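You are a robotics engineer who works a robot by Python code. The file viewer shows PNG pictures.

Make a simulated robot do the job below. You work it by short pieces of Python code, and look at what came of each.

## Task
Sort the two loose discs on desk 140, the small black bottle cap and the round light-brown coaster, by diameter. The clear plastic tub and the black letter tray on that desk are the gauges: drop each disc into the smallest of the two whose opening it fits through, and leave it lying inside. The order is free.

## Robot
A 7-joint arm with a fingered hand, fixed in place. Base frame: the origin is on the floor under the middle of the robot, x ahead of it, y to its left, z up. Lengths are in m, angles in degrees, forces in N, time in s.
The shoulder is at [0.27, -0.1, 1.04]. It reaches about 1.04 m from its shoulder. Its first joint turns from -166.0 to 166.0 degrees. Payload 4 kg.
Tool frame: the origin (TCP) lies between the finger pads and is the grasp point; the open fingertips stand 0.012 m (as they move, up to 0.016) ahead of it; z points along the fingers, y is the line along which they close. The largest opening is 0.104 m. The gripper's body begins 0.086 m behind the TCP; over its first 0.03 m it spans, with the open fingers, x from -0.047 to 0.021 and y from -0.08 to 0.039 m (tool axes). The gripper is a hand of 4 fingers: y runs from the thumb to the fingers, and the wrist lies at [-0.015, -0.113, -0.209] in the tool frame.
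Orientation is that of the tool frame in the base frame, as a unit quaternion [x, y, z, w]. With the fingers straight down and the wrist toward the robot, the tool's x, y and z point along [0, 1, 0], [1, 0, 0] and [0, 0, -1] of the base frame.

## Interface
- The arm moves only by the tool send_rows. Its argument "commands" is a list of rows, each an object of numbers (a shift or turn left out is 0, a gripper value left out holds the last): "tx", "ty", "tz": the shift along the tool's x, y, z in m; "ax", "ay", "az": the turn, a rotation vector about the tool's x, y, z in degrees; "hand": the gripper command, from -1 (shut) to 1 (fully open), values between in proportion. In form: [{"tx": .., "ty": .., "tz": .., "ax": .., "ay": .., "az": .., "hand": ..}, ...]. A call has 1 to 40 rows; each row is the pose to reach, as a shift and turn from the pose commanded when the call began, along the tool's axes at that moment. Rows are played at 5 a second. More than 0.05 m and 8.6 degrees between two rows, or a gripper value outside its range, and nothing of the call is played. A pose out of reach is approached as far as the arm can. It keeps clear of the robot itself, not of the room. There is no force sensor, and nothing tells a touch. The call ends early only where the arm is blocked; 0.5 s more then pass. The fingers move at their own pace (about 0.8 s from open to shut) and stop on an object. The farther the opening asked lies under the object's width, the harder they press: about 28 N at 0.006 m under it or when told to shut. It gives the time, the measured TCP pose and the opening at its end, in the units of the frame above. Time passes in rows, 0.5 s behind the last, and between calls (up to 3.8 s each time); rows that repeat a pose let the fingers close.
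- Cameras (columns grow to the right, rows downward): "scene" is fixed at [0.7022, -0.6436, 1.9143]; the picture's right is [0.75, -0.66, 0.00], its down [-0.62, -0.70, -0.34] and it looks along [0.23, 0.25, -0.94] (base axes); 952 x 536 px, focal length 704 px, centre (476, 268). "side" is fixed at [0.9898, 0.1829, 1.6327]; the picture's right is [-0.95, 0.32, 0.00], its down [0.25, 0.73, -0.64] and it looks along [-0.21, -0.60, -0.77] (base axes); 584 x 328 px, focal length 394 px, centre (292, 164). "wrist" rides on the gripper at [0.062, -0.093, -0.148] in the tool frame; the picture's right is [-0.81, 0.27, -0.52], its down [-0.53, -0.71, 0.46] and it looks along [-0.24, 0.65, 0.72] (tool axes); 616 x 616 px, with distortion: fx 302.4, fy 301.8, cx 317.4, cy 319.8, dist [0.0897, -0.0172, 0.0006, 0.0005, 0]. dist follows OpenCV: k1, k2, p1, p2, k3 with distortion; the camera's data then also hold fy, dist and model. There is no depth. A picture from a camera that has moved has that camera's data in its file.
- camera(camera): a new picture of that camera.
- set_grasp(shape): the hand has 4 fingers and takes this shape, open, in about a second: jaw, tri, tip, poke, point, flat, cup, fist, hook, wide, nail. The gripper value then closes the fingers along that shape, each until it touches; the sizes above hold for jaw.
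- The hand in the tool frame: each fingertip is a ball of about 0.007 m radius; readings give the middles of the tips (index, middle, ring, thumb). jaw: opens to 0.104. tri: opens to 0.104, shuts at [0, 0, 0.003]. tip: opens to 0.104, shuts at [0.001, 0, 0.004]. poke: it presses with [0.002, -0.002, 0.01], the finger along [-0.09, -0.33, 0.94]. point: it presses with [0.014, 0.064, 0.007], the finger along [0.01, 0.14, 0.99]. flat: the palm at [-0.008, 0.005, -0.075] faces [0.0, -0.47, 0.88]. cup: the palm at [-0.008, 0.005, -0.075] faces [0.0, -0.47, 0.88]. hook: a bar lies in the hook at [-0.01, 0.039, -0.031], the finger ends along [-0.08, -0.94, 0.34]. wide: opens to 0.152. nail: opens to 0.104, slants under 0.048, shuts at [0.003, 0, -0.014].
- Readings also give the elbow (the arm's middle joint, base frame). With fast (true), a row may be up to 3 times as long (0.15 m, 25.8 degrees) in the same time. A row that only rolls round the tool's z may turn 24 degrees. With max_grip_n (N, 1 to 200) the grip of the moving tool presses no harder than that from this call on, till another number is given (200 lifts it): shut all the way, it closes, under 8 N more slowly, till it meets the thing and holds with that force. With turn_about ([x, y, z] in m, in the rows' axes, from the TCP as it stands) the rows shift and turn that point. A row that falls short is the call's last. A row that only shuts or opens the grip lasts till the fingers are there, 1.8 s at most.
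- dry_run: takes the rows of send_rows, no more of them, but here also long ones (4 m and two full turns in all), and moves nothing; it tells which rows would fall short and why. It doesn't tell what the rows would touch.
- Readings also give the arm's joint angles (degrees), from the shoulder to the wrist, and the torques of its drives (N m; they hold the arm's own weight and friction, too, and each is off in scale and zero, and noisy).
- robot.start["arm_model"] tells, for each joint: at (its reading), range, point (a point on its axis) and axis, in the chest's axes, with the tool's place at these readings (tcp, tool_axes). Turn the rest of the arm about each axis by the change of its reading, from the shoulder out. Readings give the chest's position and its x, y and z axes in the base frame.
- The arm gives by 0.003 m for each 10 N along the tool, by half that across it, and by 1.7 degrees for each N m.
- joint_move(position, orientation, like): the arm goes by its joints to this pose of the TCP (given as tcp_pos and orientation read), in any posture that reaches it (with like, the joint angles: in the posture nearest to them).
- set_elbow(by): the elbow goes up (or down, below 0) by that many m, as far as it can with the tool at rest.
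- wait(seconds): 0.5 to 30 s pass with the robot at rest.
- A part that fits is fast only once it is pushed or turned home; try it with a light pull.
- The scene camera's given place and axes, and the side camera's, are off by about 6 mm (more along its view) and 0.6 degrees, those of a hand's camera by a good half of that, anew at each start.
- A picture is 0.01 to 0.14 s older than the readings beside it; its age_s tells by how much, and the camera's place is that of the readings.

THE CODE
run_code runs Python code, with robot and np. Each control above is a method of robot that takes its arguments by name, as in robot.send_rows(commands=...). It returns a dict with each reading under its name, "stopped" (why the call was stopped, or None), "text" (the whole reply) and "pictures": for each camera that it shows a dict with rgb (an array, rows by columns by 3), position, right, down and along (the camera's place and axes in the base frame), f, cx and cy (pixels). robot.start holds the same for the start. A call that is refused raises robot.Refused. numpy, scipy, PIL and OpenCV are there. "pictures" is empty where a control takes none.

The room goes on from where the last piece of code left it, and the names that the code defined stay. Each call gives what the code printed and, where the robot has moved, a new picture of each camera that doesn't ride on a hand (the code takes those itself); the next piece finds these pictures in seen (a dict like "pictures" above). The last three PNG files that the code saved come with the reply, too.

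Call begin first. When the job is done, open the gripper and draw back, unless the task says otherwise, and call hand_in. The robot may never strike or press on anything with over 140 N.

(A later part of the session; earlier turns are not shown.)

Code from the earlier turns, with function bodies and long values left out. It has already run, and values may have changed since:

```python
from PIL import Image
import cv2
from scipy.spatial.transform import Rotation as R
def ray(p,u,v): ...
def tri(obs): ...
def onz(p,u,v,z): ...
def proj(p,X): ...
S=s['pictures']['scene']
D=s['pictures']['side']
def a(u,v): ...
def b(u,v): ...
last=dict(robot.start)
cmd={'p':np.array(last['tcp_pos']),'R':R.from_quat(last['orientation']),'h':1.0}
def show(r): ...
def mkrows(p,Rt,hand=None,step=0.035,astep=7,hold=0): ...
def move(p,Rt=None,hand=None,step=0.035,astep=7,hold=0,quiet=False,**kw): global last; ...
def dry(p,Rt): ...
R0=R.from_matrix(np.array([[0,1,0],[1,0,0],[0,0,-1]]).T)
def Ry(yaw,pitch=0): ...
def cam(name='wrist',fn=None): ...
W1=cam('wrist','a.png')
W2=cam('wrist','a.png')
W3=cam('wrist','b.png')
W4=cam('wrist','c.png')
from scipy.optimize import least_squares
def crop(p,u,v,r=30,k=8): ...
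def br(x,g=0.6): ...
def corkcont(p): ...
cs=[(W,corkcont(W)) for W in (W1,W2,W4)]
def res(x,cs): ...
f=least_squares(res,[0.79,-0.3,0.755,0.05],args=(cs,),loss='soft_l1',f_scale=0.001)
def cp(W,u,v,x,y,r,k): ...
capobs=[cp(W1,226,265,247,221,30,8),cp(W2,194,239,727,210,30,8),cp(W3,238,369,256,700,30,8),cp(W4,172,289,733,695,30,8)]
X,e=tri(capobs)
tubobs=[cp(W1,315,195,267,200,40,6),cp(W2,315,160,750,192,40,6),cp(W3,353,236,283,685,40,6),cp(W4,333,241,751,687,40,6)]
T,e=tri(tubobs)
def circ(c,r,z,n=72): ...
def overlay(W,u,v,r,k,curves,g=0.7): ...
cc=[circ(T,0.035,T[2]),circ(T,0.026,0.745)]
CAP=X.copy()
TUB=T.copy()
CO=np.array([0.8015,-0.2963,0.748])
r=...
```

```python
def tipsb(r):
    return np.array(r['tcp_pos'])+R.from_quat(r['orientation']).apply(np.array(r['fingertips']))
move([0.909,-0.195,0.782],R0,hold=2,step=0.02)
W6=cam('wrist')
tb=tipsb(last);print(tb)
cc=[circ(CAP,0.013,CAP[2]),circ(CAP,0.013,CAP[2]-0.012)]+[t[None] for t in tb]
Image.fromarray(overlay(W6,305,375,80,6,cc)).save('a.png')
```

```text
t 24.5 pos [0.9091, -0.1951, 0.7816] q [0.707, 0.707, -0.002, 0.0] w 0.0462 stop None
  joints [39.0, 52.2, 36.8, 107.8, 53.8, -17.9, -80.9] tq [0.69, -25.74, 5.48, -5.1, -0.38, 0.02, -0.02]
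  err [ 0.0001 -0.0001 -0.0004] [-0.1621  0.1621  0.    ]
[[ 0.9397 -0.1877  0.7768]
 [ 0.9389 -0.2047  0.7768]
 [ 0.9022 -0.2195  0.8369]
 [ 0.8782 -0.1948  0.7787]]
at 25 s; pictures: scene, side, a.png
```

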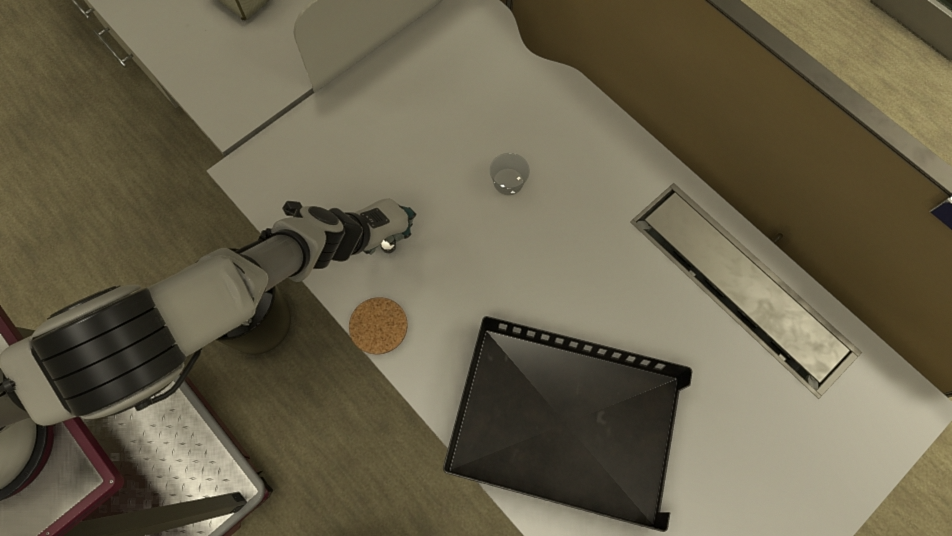

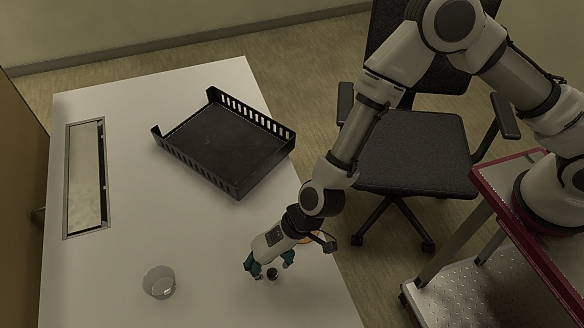

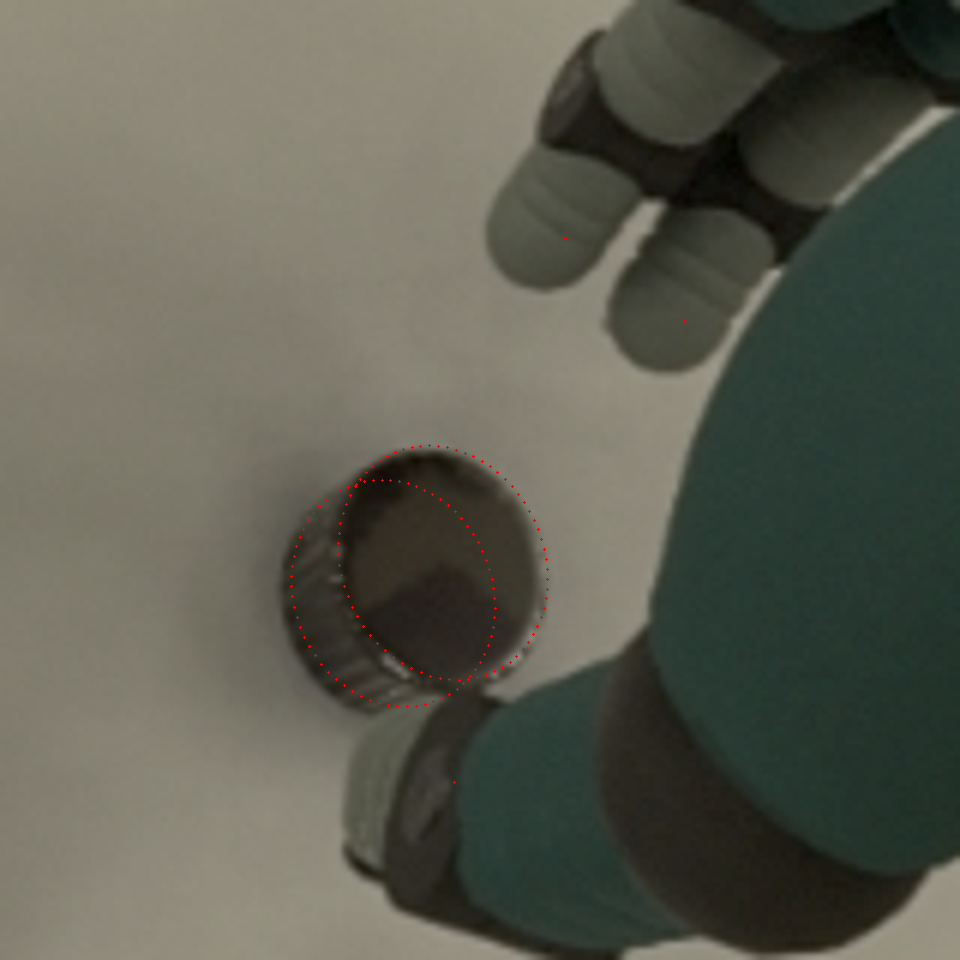

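```python
for z in (0.770,0.766,0.763,0.761,0.759,0.757):
    r=move([0.909,-0.196,z],R0,hold=1,quiet=True)
    print(z,r['tcp_pos'],r['orientation'],r['joint torques'],r['width'],[t[2] for t in r['fingertips']])
    if r['tcp_pos'][2]-z>0.0012: break
W7=cam('wrist')
tb=tipsb(last);print(tb)
cc=[circ(CAP,0.013,CAP[2]),circ(CAP,0.013,CAP[2]-0.012)]+[t[None] for t in tb]
Image.fromarray(overlay(W7,305,375,80,6,cc)).save('a.png')
```

```text
0.77 [0.9094, -0.1972, 0.7693] [0.706, 0.708, -0.001, 0.0] [0.66, -26.93, 5.5, -4.55, -0.41, -0.19, -0.03] 0.0462 [0.0047, 0.0047, -0.0552, 0.003]
0.766 [0.9108, -0.1975, 0.7668] [0.707, 0.707, -0.001, 0.0] [0.57, -26.47, 5.44, -4.91, -0.38, -0.16, -0.04] 0.0462 [0.0047, 0.0047, -0.0552, 0.003]
0.763 [0.9086, -0.1978, 0.7622] [0.707, 0.707, -0.002, 0.0] [0.62, -26.44, 5.75, -4.96, -0.39, -0.16, -0.03] 0.0462 [0.0047, 0.0047, -0.0552, 0.003]
0.761 [0.9098, -0.1955, 0.7602] [0.707, 0.707, -0.001, 0.0] [0.55, -26.24, 5.78, -4.98, -0.4, -0.21, -0.03] 0.0462 [0.0047, 0.0047, -0.0552, 0.003]
0.759 [0.9093, -0.1984, 0.7581] [0.707, 0.707, -0.001, 0.0] [0.48, -26.64, 5.72, -4.75, -0.39, -0.2, -0.05] 0.0462 [0.0047, 0.0047, -0.0552, 0.003]
0.757 [0.9088, -0.196, 0.7559] [0.707, 0.707, -0.001, 0.0] [-0.02, -26.54, 5.1, -4.6, -0.27, -0.09, -0.1] 0.0462 [0.0047, 0.0047, -0.0552, 0.003]
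[[ 0.9394 -0.1886  0.7511]
 [ 0.9386 -0.2056  0.7512]
 [ 0.9018 -0.2205  0.8111]
 [ 0.8779 -0.1957  0.7529]]
at 28 s; pictures: scene, side, a.png
```

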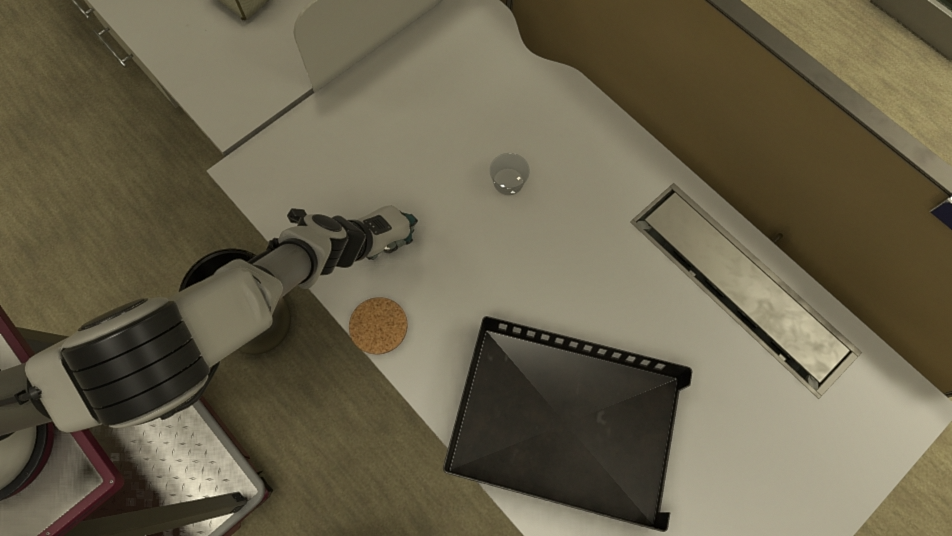

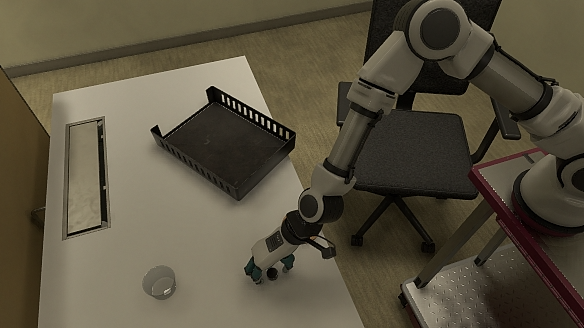

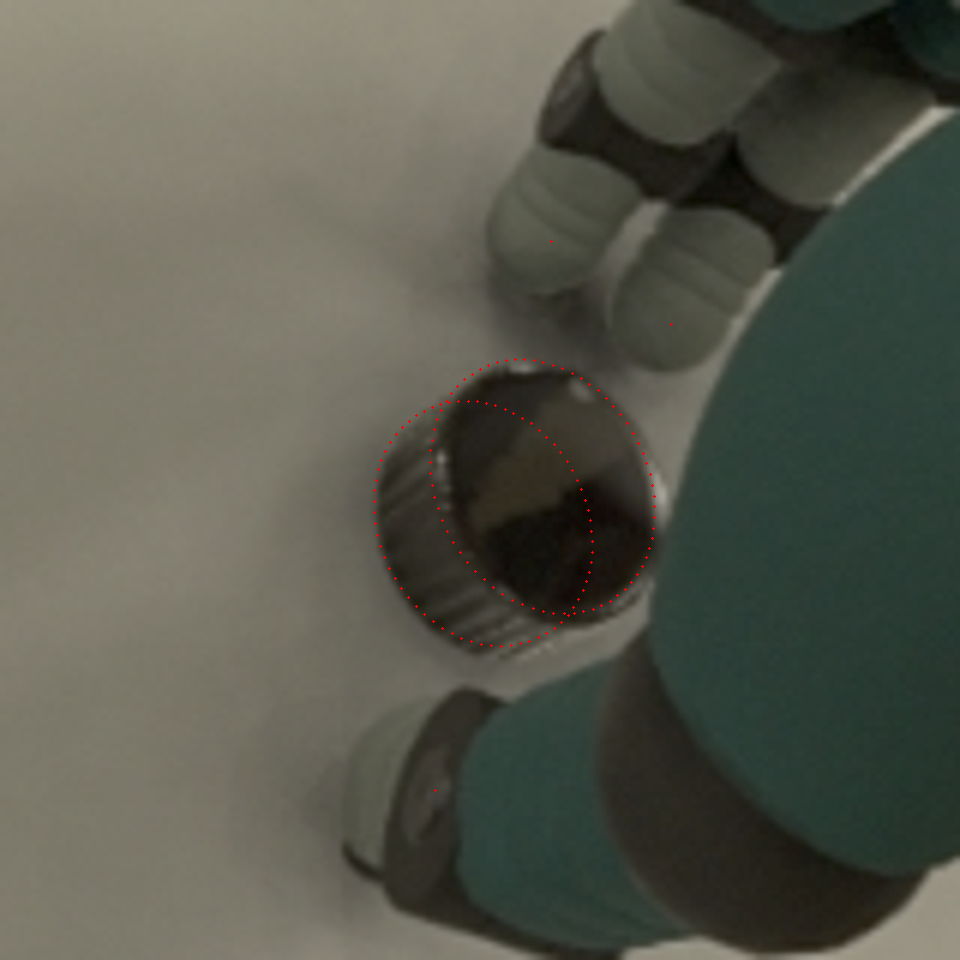

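```python
for z in (0.7555,0.754,0.7525):
    r=move([0.909,-0.196,z],R0,hold=1,quiet=True)
    print(z,r['tcp_pos'],r['orientation'],r['joint torques'],r['width'],r['fingertips'])
    if r['joint torques'][1]>-24: break
W8=cam('wrist')
Image.fromarray(overlay(W8,305,375,80,6,[])).save('a.png')
```

```text
0.7555 [0.9102, -0.1964, 0.7542] [0.707, 0.707, -0.002, 0.0] [0.47, -26.27, 5.82, -4.77, -0.43, -0.21, -0.04] 0.0462 [[0.0074, 0.0306, 0.0047], [-0.0096, 0.0298, 0.0047], [-0.0246, -0.0071, -0.0552], [0.0003, -0.0309, 0.003]]
0.754 [0.9086, -0.1966, 0.7535] [0.706, 0.708, -0.001, 0.001] [0.17, -25.81, 4.75, -4.11, -0.21, 0.0, -0.09] 0.0462 [[0.0074, 0.0306, 0.0047], [-0.0096, 0.0298, 0.0047], [-0.0246, -0.0071, -0.0552], [0.0006, -0.0327, 0.0036]]
0.7525 [0.9086, -0.1968, 0.7534] [0.707, 0.707, -0.001, 0.0] [0.29, -23.24, 3.42, -3.29, -0.22, -0.13, -0.2] 0.0476 [[0.0088, 0.0317, 0.0043], [-0.0096, 0.0298, 0.0047], [-0.0246, -0.0071, -0.0552], [0.0006, -0.0327, 0.0036]]
at 29 s; pictures: scene, side, a.png
```

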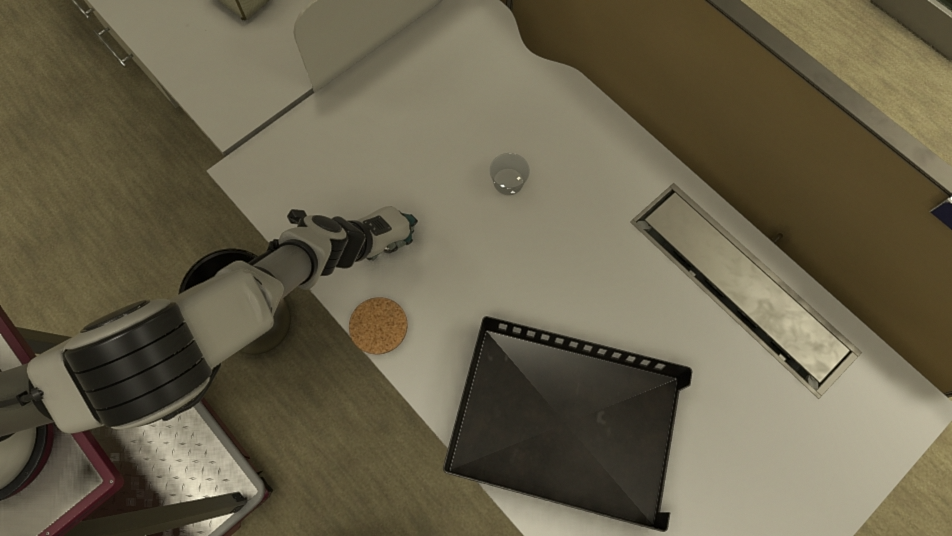

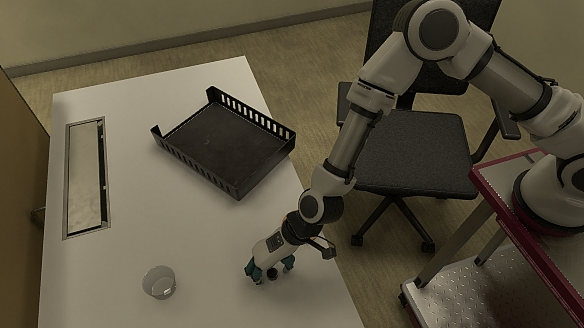

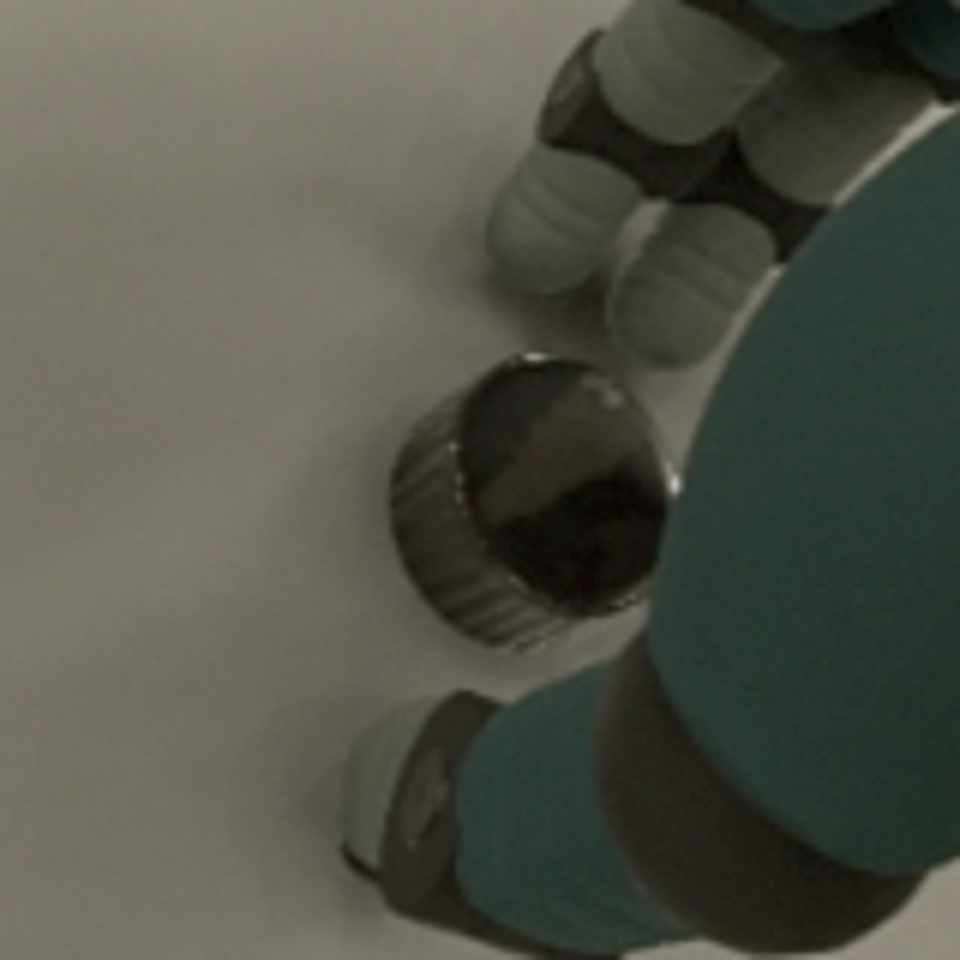

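```python
move([0.909,-0.196,0.7556],R0,hold=1)
r=move(cmd['p'],hand=-1,hold=6,max_grip_n=8);print(r['fingertips'])
W9=cam('wrist');Image.fromarray(overlay(W9,305,375,80,6,[])).save('a.png')
r=move([0.909,-0.196,0.79],step=0.008,hold=1);print(r['fingertips'])
W10=cam('wrist');Image.fromarray(overlay(W10,305,375,80,6,[])).save('b.png')
```

```text
t 30.0 pos [0.9083, -0.1965, 0.754] q [0.707, 0.707, -0.001, 0.0] w 0.0457 stop None
  joints [40.2, 56.2, 38.1, 107.4, 48.7, -20.5, -78.5] tq [-0.09, -25.88, 4.96, -4.28, -0.22, -0.05, -0.11]
  err [-0.0007 -0.0005 -0.0016] [-0.081  0.081  0.   ]
t 32.9 pos [0.9083, -0.1965, 0.7537] q [0.707, 0.707, -0.001, 0.0] w 0.0209 stop None
  joints [40.1, 56.2, 38.0, 107.3, 48.8, -20.4, -78.6] tq [0.18, -26.71, 5.42, -4.47, -0.34, -0.12, -0.06]
  err [-0.0007 -0.0005 -0.0019] [-0.081  0.081  0.   ]
[[0.0089, 0.0146, 0.004], [-0.0086, 0.0165, 0.0035], [-0.0246, -0.0043, -0.0654], [-0.0002, -0.0201, 0.0034]]
t 34.5 pos [0.9083, -0.1955, 0.7888] q [0.707, 0.707, -0.001, 0.0] w 0.0209 stop None
  joints [38.9, 51.1, 36.4, 108.0, 55.0, -17.1, -81.6] tq [-0.07, -26.29, 4.79, -4.87, -0.26, -0.04, -0.07]
  err [-0.0007  0.0005 -0.0012] [-0.081  0.081  0.   ]
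[[0.0089, 0.0146, 0.004], [-0.0086, 0.0165, 0.0035], [-0.0246, -0.0035, -0.0662], [-0.0002, -0.0201, 0.0034]]
at 35 s; pictures: scene, side, a.png, b.png
```

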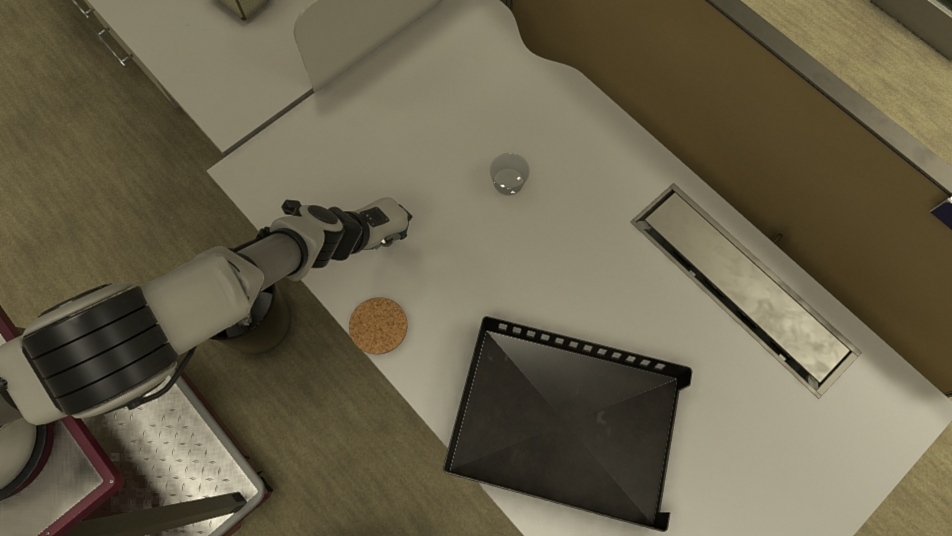

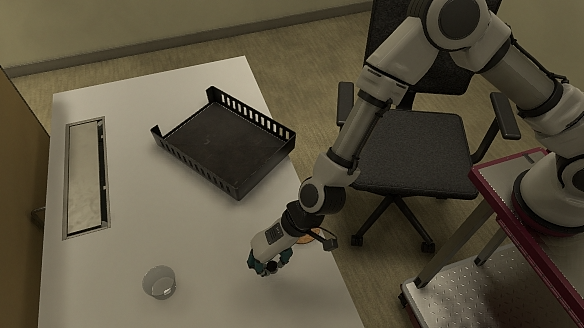

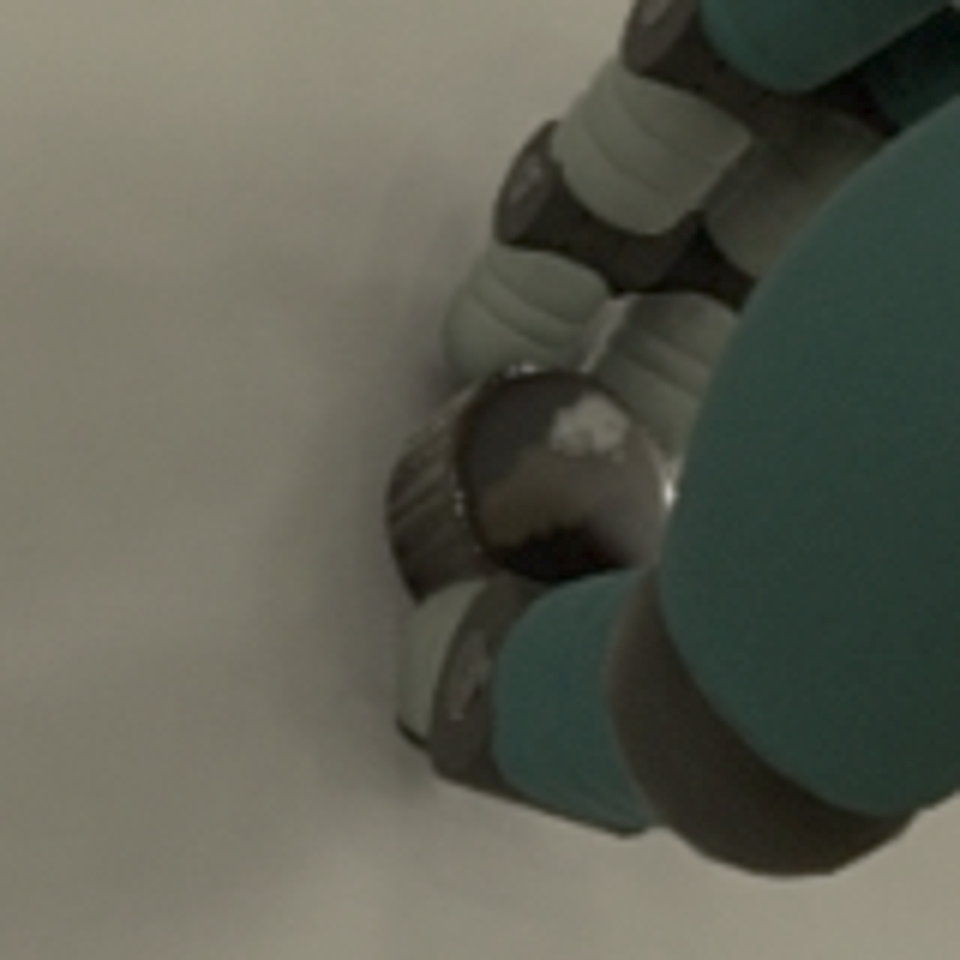

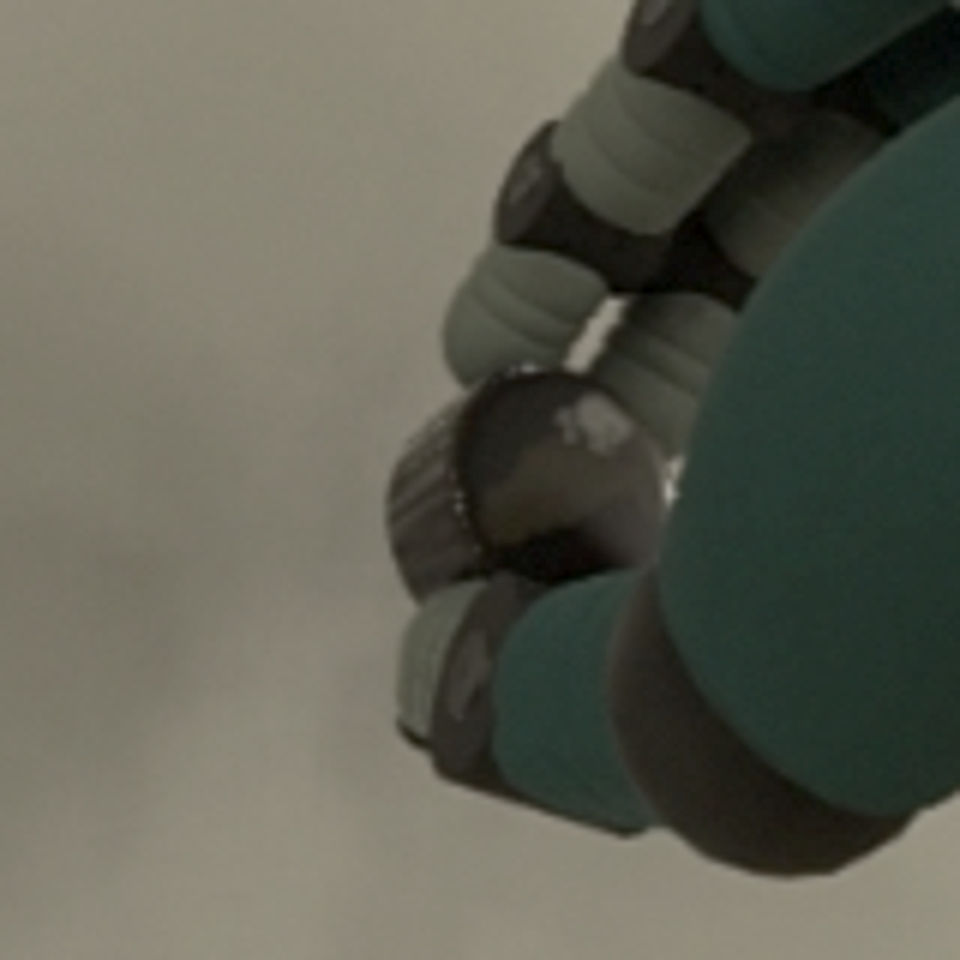

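```python
move([0.92,-0.198,0.85],step=0.02)
move([1.10,-0.24,0.85],step=0.025,hold=2)
W11=cam('wrist','a.png')
move([1.153,-0.246,0.825],step=0.015,hold=2)
W12=cam('wrist')
cc=[circ(TUB,0.035,TUB[2]),circ(TUB,0.026,0.744)]
Image.fromarray(overlay(W12,295,385,120,4,cc)).save('b.png')
Image.fromarray(overlay(W11,295,345,120,4,cc)).save('a.png')
```

```text
t 36.1 pos [0.9212, -0.1994, 0.8483] q [0.706, 0.708, -0.001, 0.0] w 0.0193 stop None
  joints [26.3, 40.5, 19.4, 105.9, 72.0, -3.5, -88.6] tq [-0.25, -25.83, 1.96, -6.85, -0.06, 0.06, -0.1]
  err [ 0.0012 -0.0014 -0.0017] [-0.081   0.081   0.1621]
t 38.1 pos [1.0985, -0.2422, 0.8489] q [0.706, 0.708, -0.002, -0.001] w 0.0195 stop None
  joints [0.4, 62.2, -25.4, 60.9, 55.3, 31.2, -47.2] tq [0.78, -32.81, -3.51, -8.44, 0.27, -0.54, -0.09]
  err [-0.0015 -0.0022 -0.0011] [-0.081   0.2431  0.1621]
t 39.4 pos [1.1539, -0.2477, 0.824] q [0.707, 0.707, -0.002, 0.0] w 0.0195 stop None
  joints [3.2, 75.3, -30.5, 36.7, 51.1, 39.7, -33.6] tq [0.54, -36.57, -3.33, -7.99, 0.27, -0.67, -0.11]
  err [ 0.0009 -0.0017 -0.001 ] [-0.1621  0.1621  0.    ]
at 39 s; pictures: scene, side, b.png, a.png
```

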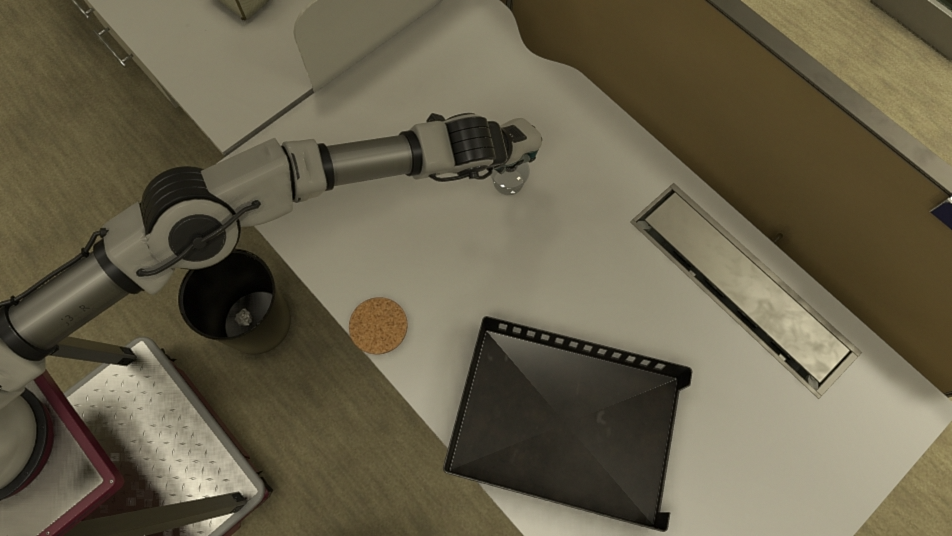

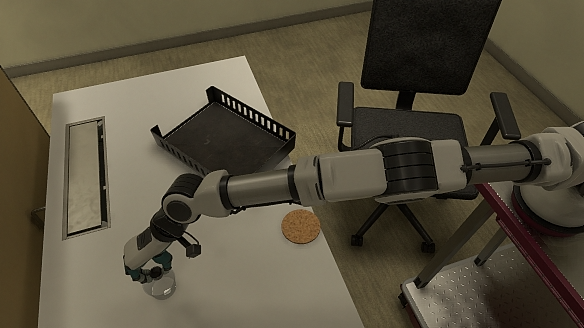

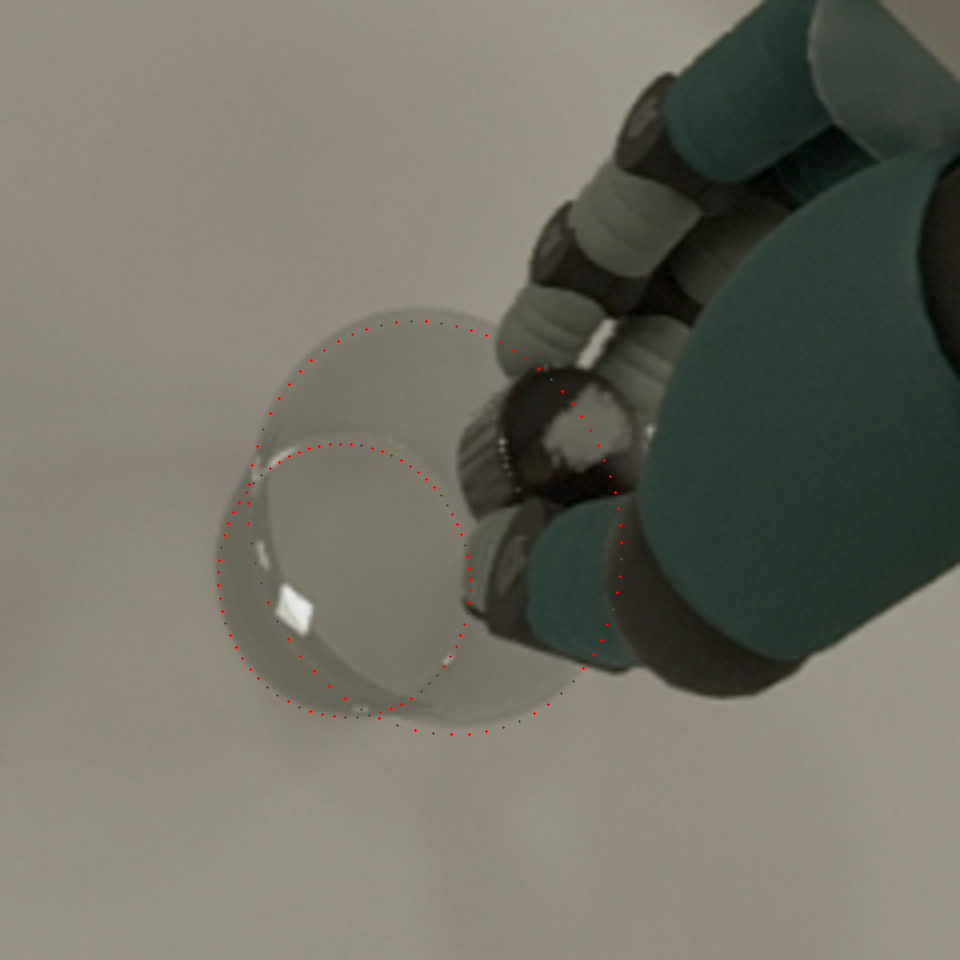

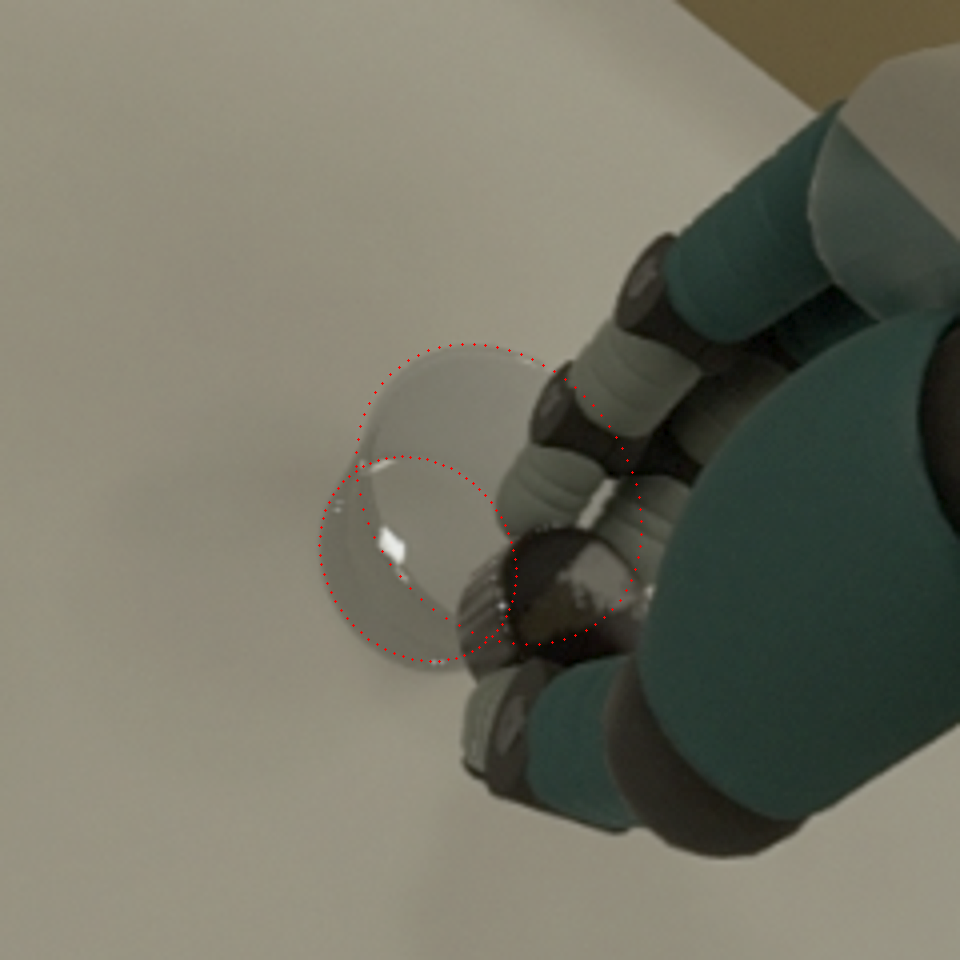

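```python
move([1.1545,-0.245,0.794],step=0.008,hold=2)
W13=cam('wrist');Image.fromarray(overlay(W13,295,385,120,4,[])).save('a.png')
r=move(cmd['p'],hand=-0.42,hold=6);print(r['fingertips'])
W14=cam('wrist');Image.fromarray(overlay(W14,295,385,120,4,[])).save('b.png')
```

```text
t 41.4 pos [1.1543, -0.2453, 0.7935] q [0.707, 0.707, -0.001, 0.0] w 0.0195 stop None
  joints [3.4, 77.4, -29.2, 36.5, 51.3, 37.3, -34.4] tq [0.17, -36.25, -3.25, -7.86, 0.16, -0.59, -0.05]
  err [-0.0002 -0.0003 -0.0005] [-0.081  0.081  0.   ]
t 43.6 pos [1.1543, -0.2454, 0.7934] q [0.707, 0.707, -0.001, 0.0] w 0.029 stop None
  joints [3.4, 77.4, -29.3, 36.5, 51.3, 37.4, -34.4] tq [0.24, -36.38, -3.32, -8.25, 0.17, -0.61, -0.07]
  err [-0.0002 -0.0004 -0.0006] [-0.081  0.081  0.   ]
[[0.0101, 0.0218, 0.0034], [-0.0089, 0.0225, 0.0038], [-0.0247, -0.007, -0.0571], [-0.0004, -0.0231, 0.0033]]
at 44 s; pictures: scene, side, a.png, b.png
```

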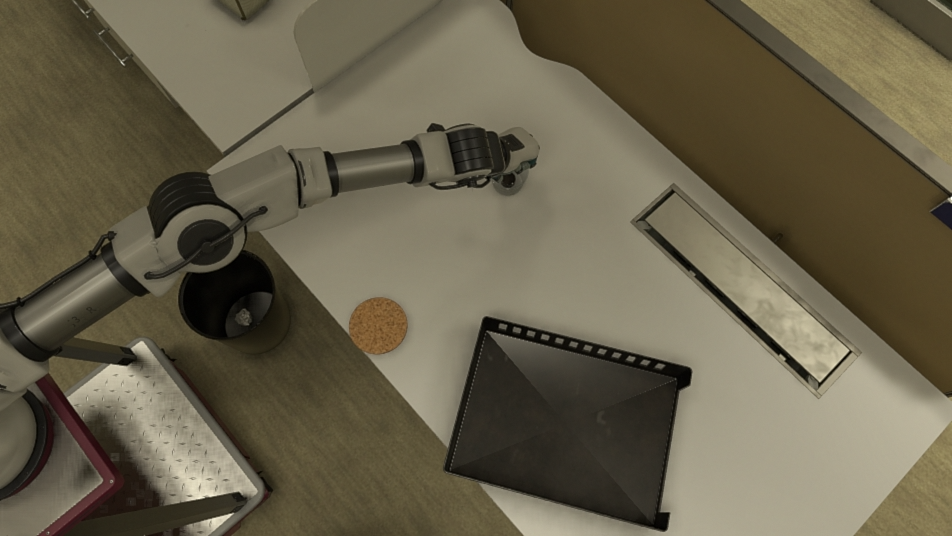

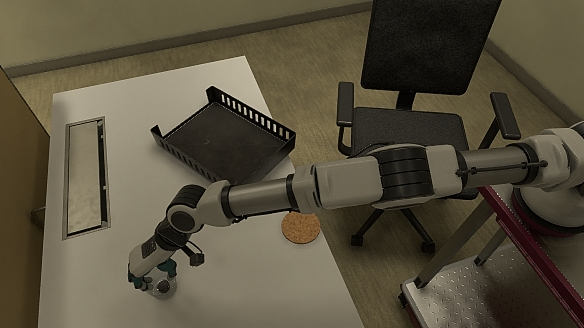

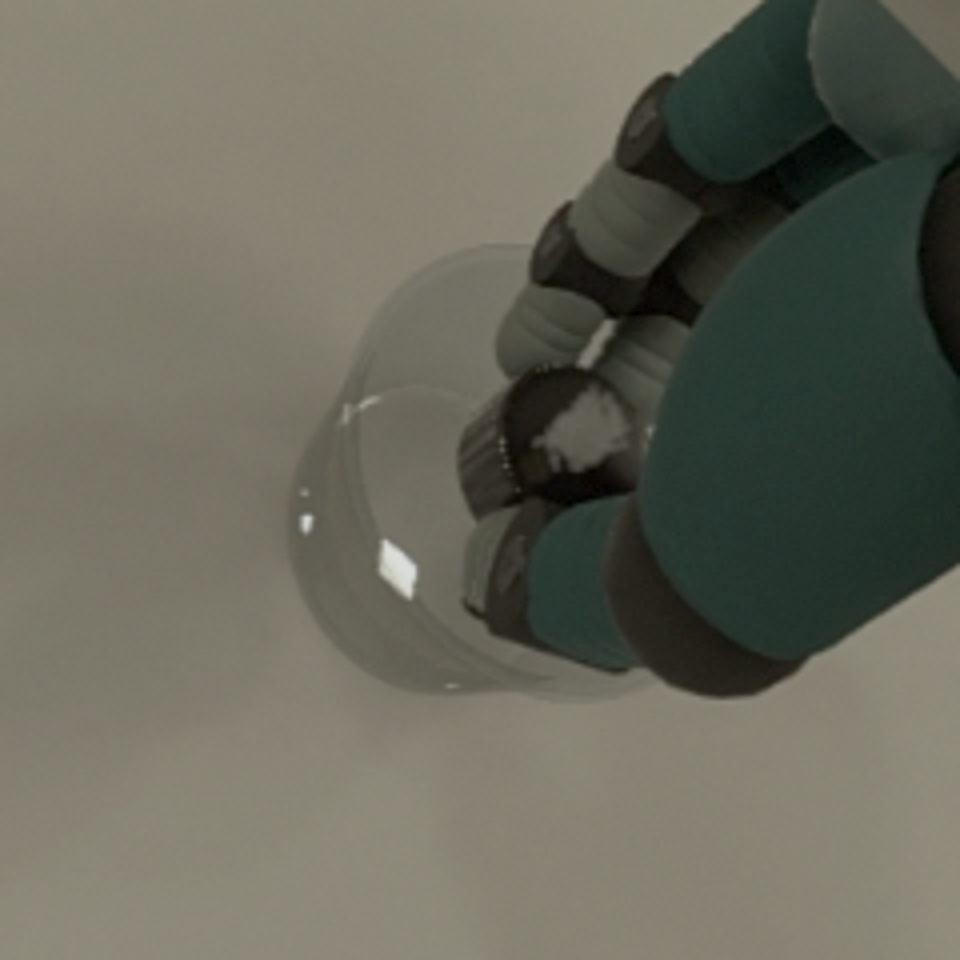

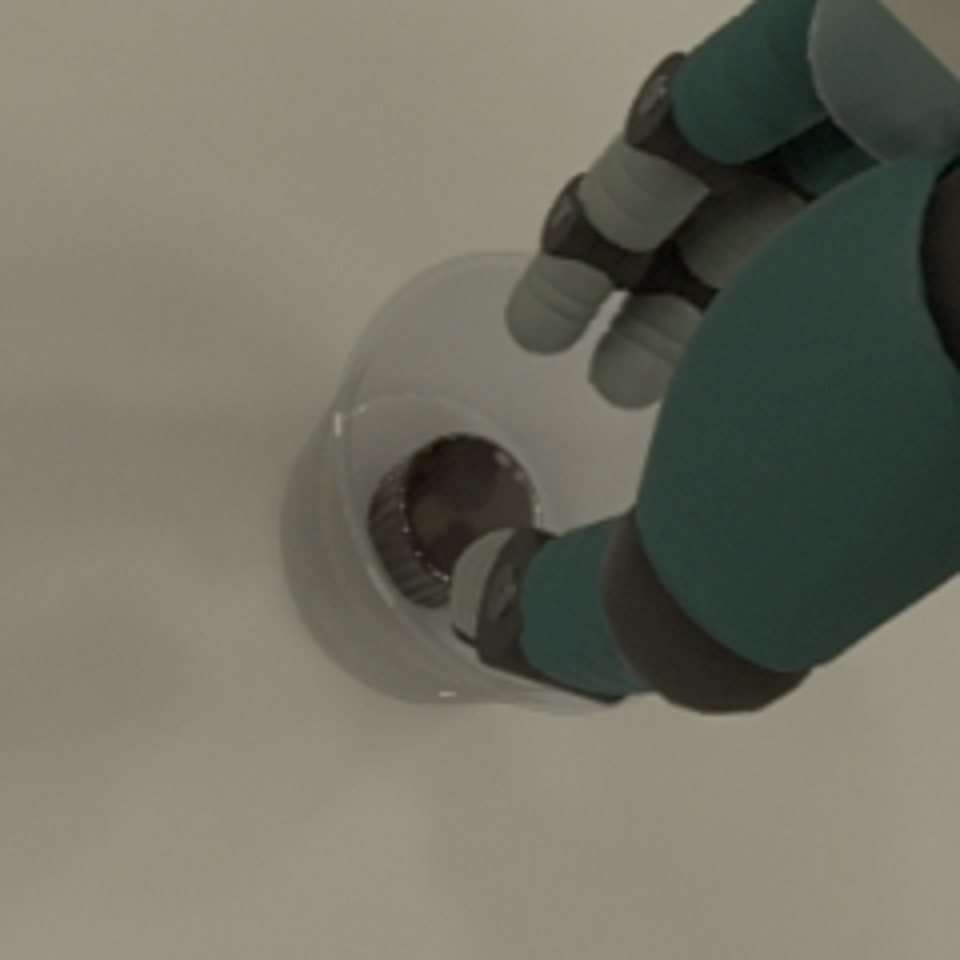

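```python
move([1.1545,-0.245,0.835],step=0.008)
move([1.10,-0.25,0.86],step=0.025,hold=1)
W15=cam('wrist');Image.fromarray(overlay(W15,295,345,120,4,[])).save('a.png')
move([0.8015,-0.2963,0.85],step=0.03,hand=1)
r=move([0.8015,-0.2963,0.80],step=0.02,hold=2);print(r['fingertips'])
W16=cam('wrist','b.png')
for u,v in [(10,420),(100,523),(170,607)]: print('edge W4',onz(W4,u,v,0.7435))
for u,v in [(5,339),(120,385),(400,530)]: print('edge W2',onz(W2,u,v,0.7435))
```

```text
t 45.3 pos [1.1541, -0.2457, 0.8341] q [0.707, 0.707, -0.001, 0.0] w 0.029 stop None
  joints [2.6, 74.9, -32.6, 36.4, 52.8, 40.8, -33.4] tq [0.36, -35.72, -3.57, -7.71, 0.1, -0.51, -0.11]
  err [-0.0004 -0.0007 -0.0009] [-0.081  0.081  0.   ]
t 46.3 pos [1.1, -0.2494, 0.8587] q [0.707, 0.707, 0.0, 0.002] w 0.029 stop None
  joints [0.8, 61.9, -26.3, 60.2, 55.7, 32.4, -47.4] tq [-0.18, -33.52, -4.09, -8.46, 0.15, -0.47, -0.08]
  err [ 0.      0.0006 -0.0013] [-0.1621 -0.1621  0.    ]
t 48.9 pos [0.7987, -0.2967, 0.8494] q [0.707, 0.707, 0.0, 0.002] w 0.1036 stop None
  joints [23.7, 32.0, -3.7, 121.2, 113.0, 18.9, -135.1] tq [0.42, -21.91, -0.28, -5.86, 0.11, 0.52, -0.08]
  err [-0.0028 -0.0004 -0.0006] [-0.1621 -0.1621  0.    ]
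t 49.9 pos [0.8002, -0.295, 0.7993] q [0.707, 0.707, 0.0, 0.001] w 0.1036 stop None
  joints [19.9, 38.4, -8.4, 121.0, 124.3, 24.1, -145.5] tq [0.24, -23.46, -1.36, -5.05, 0.08, 0.6, -0.11]
  err [-0.0013  0.0013 -0.0007] [-0.081 -0.081  0.   ]
[[0.0092, 0.0587, 0.0029], [-0.0087, 0.0592, 0.0036], [-0.0247, -0.007, -0.0571], [0.0003, -0.0594, 0.0017]]
edge W4 [ 0.7576 -0.2306  0.7435]
edge W4 [ 0.7555 -0.3262  0.7435]
edge W4 [ 0.7545 -0.402   0.7435]
edge W2 [ 0.7558 -0.1598  0.7435]
edge W2 [ 0.7591 -0.2296  0.7435]
edge W2 [ 0.7557 -0.499   0.7435]
at 50 s; pictures: scene, side, a.png, b.png
```

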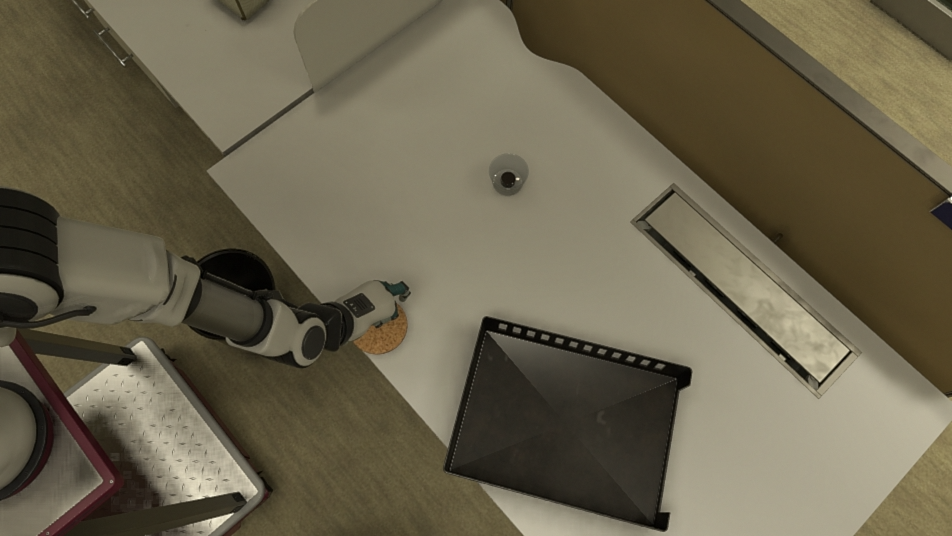

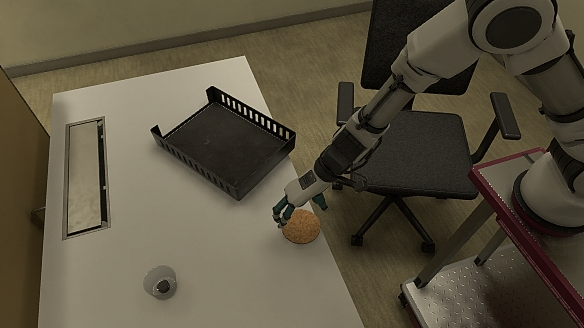

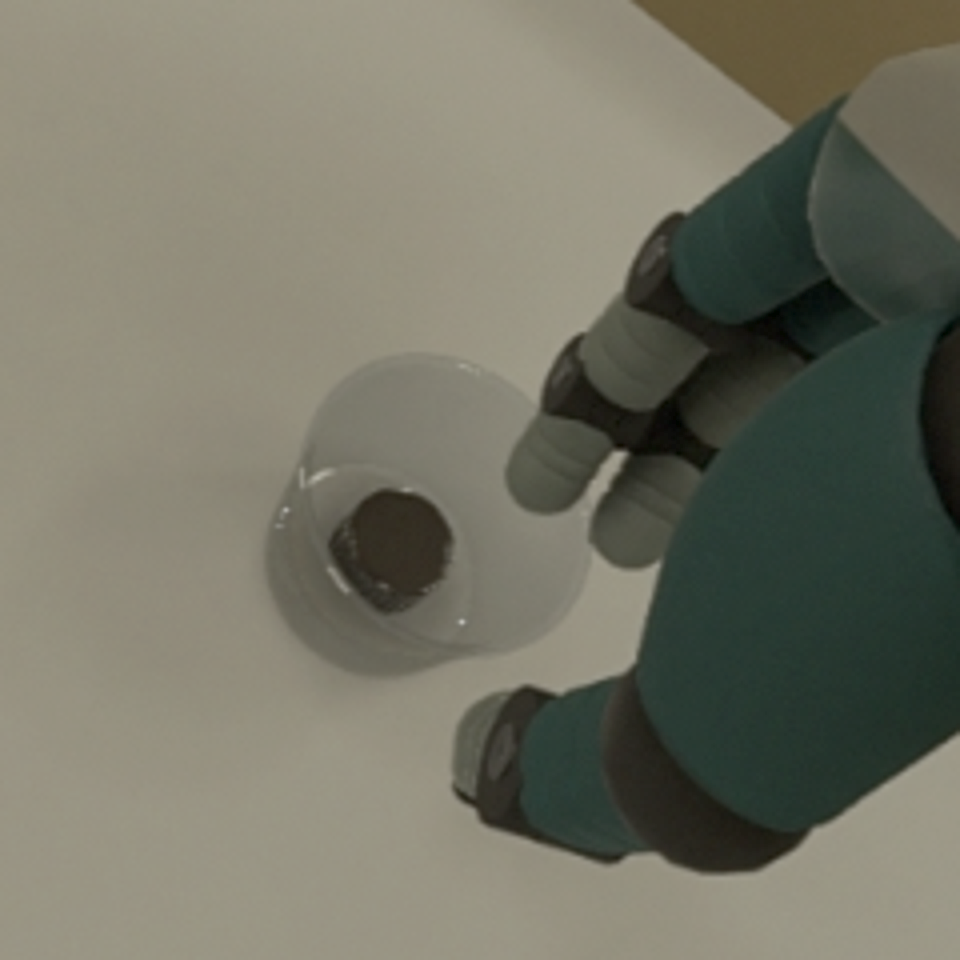

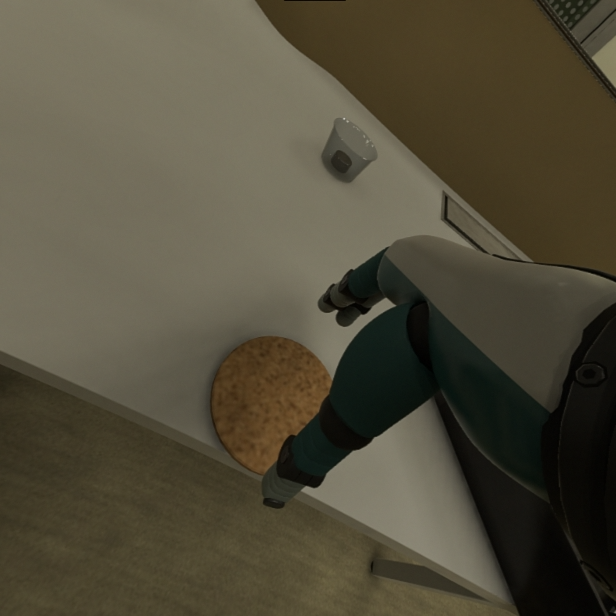

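```python
def totool(W,r,u,v,x0=0):
    o,d=ray(W,u,v);Rr=R.from_quat(r['orientation']).inv()
    o=Rr.apply(o-np.array(r['tcp_pos']));d=Rr.apply(d)
    return o+d*(x0-o[0])/d[0]
for uv in [(275,490),(299,462),(345,425)]: print('thumb',totool(W16,last,*uv))
cc=[circ(CO,0.0495,0.748),circ(CO,0.0495,0.743)]+[t[None] for t in tipsb(last)]
Image.fromarray(overlay(W16,285,410,120,4,cc)).save('a.png')
Image.fromarray(overlay(W16,265,460,60,8,[],0.5)).save('b.png')
# tray corners
for uv in [(485,317),(444,469),(692,370),(668,530)]: print('tray top',onz(S,*uv,0.812)+[0.0135,-0.002,0])
for uv in [(487,332),(450,469),(677,381),(655,524)]: print('tray floor',onz(S,*uv,0.748)+[0.0135,-0.002,0])
dry([0.92,-0.6,0.8],Ry(-30))
```

```text
thumb [ 0.     -0.0624  0.0018]
thumb [ 0.     -0.0519 -0.0147]
thumb [ 0.     -0.0414 -0.0465]
tray top [ 0.9351 -0.4209  0.812 ]
tray top [ 0.7301 -0.5568  0.812 ]
tray top [ 1.1216 -0.7031  0.812 ]
tray top [ 0.9193 -0.8404  0.812 ]
tray floor [ 0.9327 -0.4299  0.748 ]
tray floor [ 0.7381 -0.558   0.748 ]
tray floor [ 1.1128 -0.7023  0.748 ]
tray floor [ 0.9224 -0.8323  0.748 ]
every row is in reach
fingertips at the last pose, as now bent (base frame): [[0.975, -0.622, 0.797], [0.966, -0.638, 0.796], [0.901, -0.619, 0.856], [0.869, -0.571, 0.798]]
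at 50 s; pictures: scene, side, a.png, b.png
```

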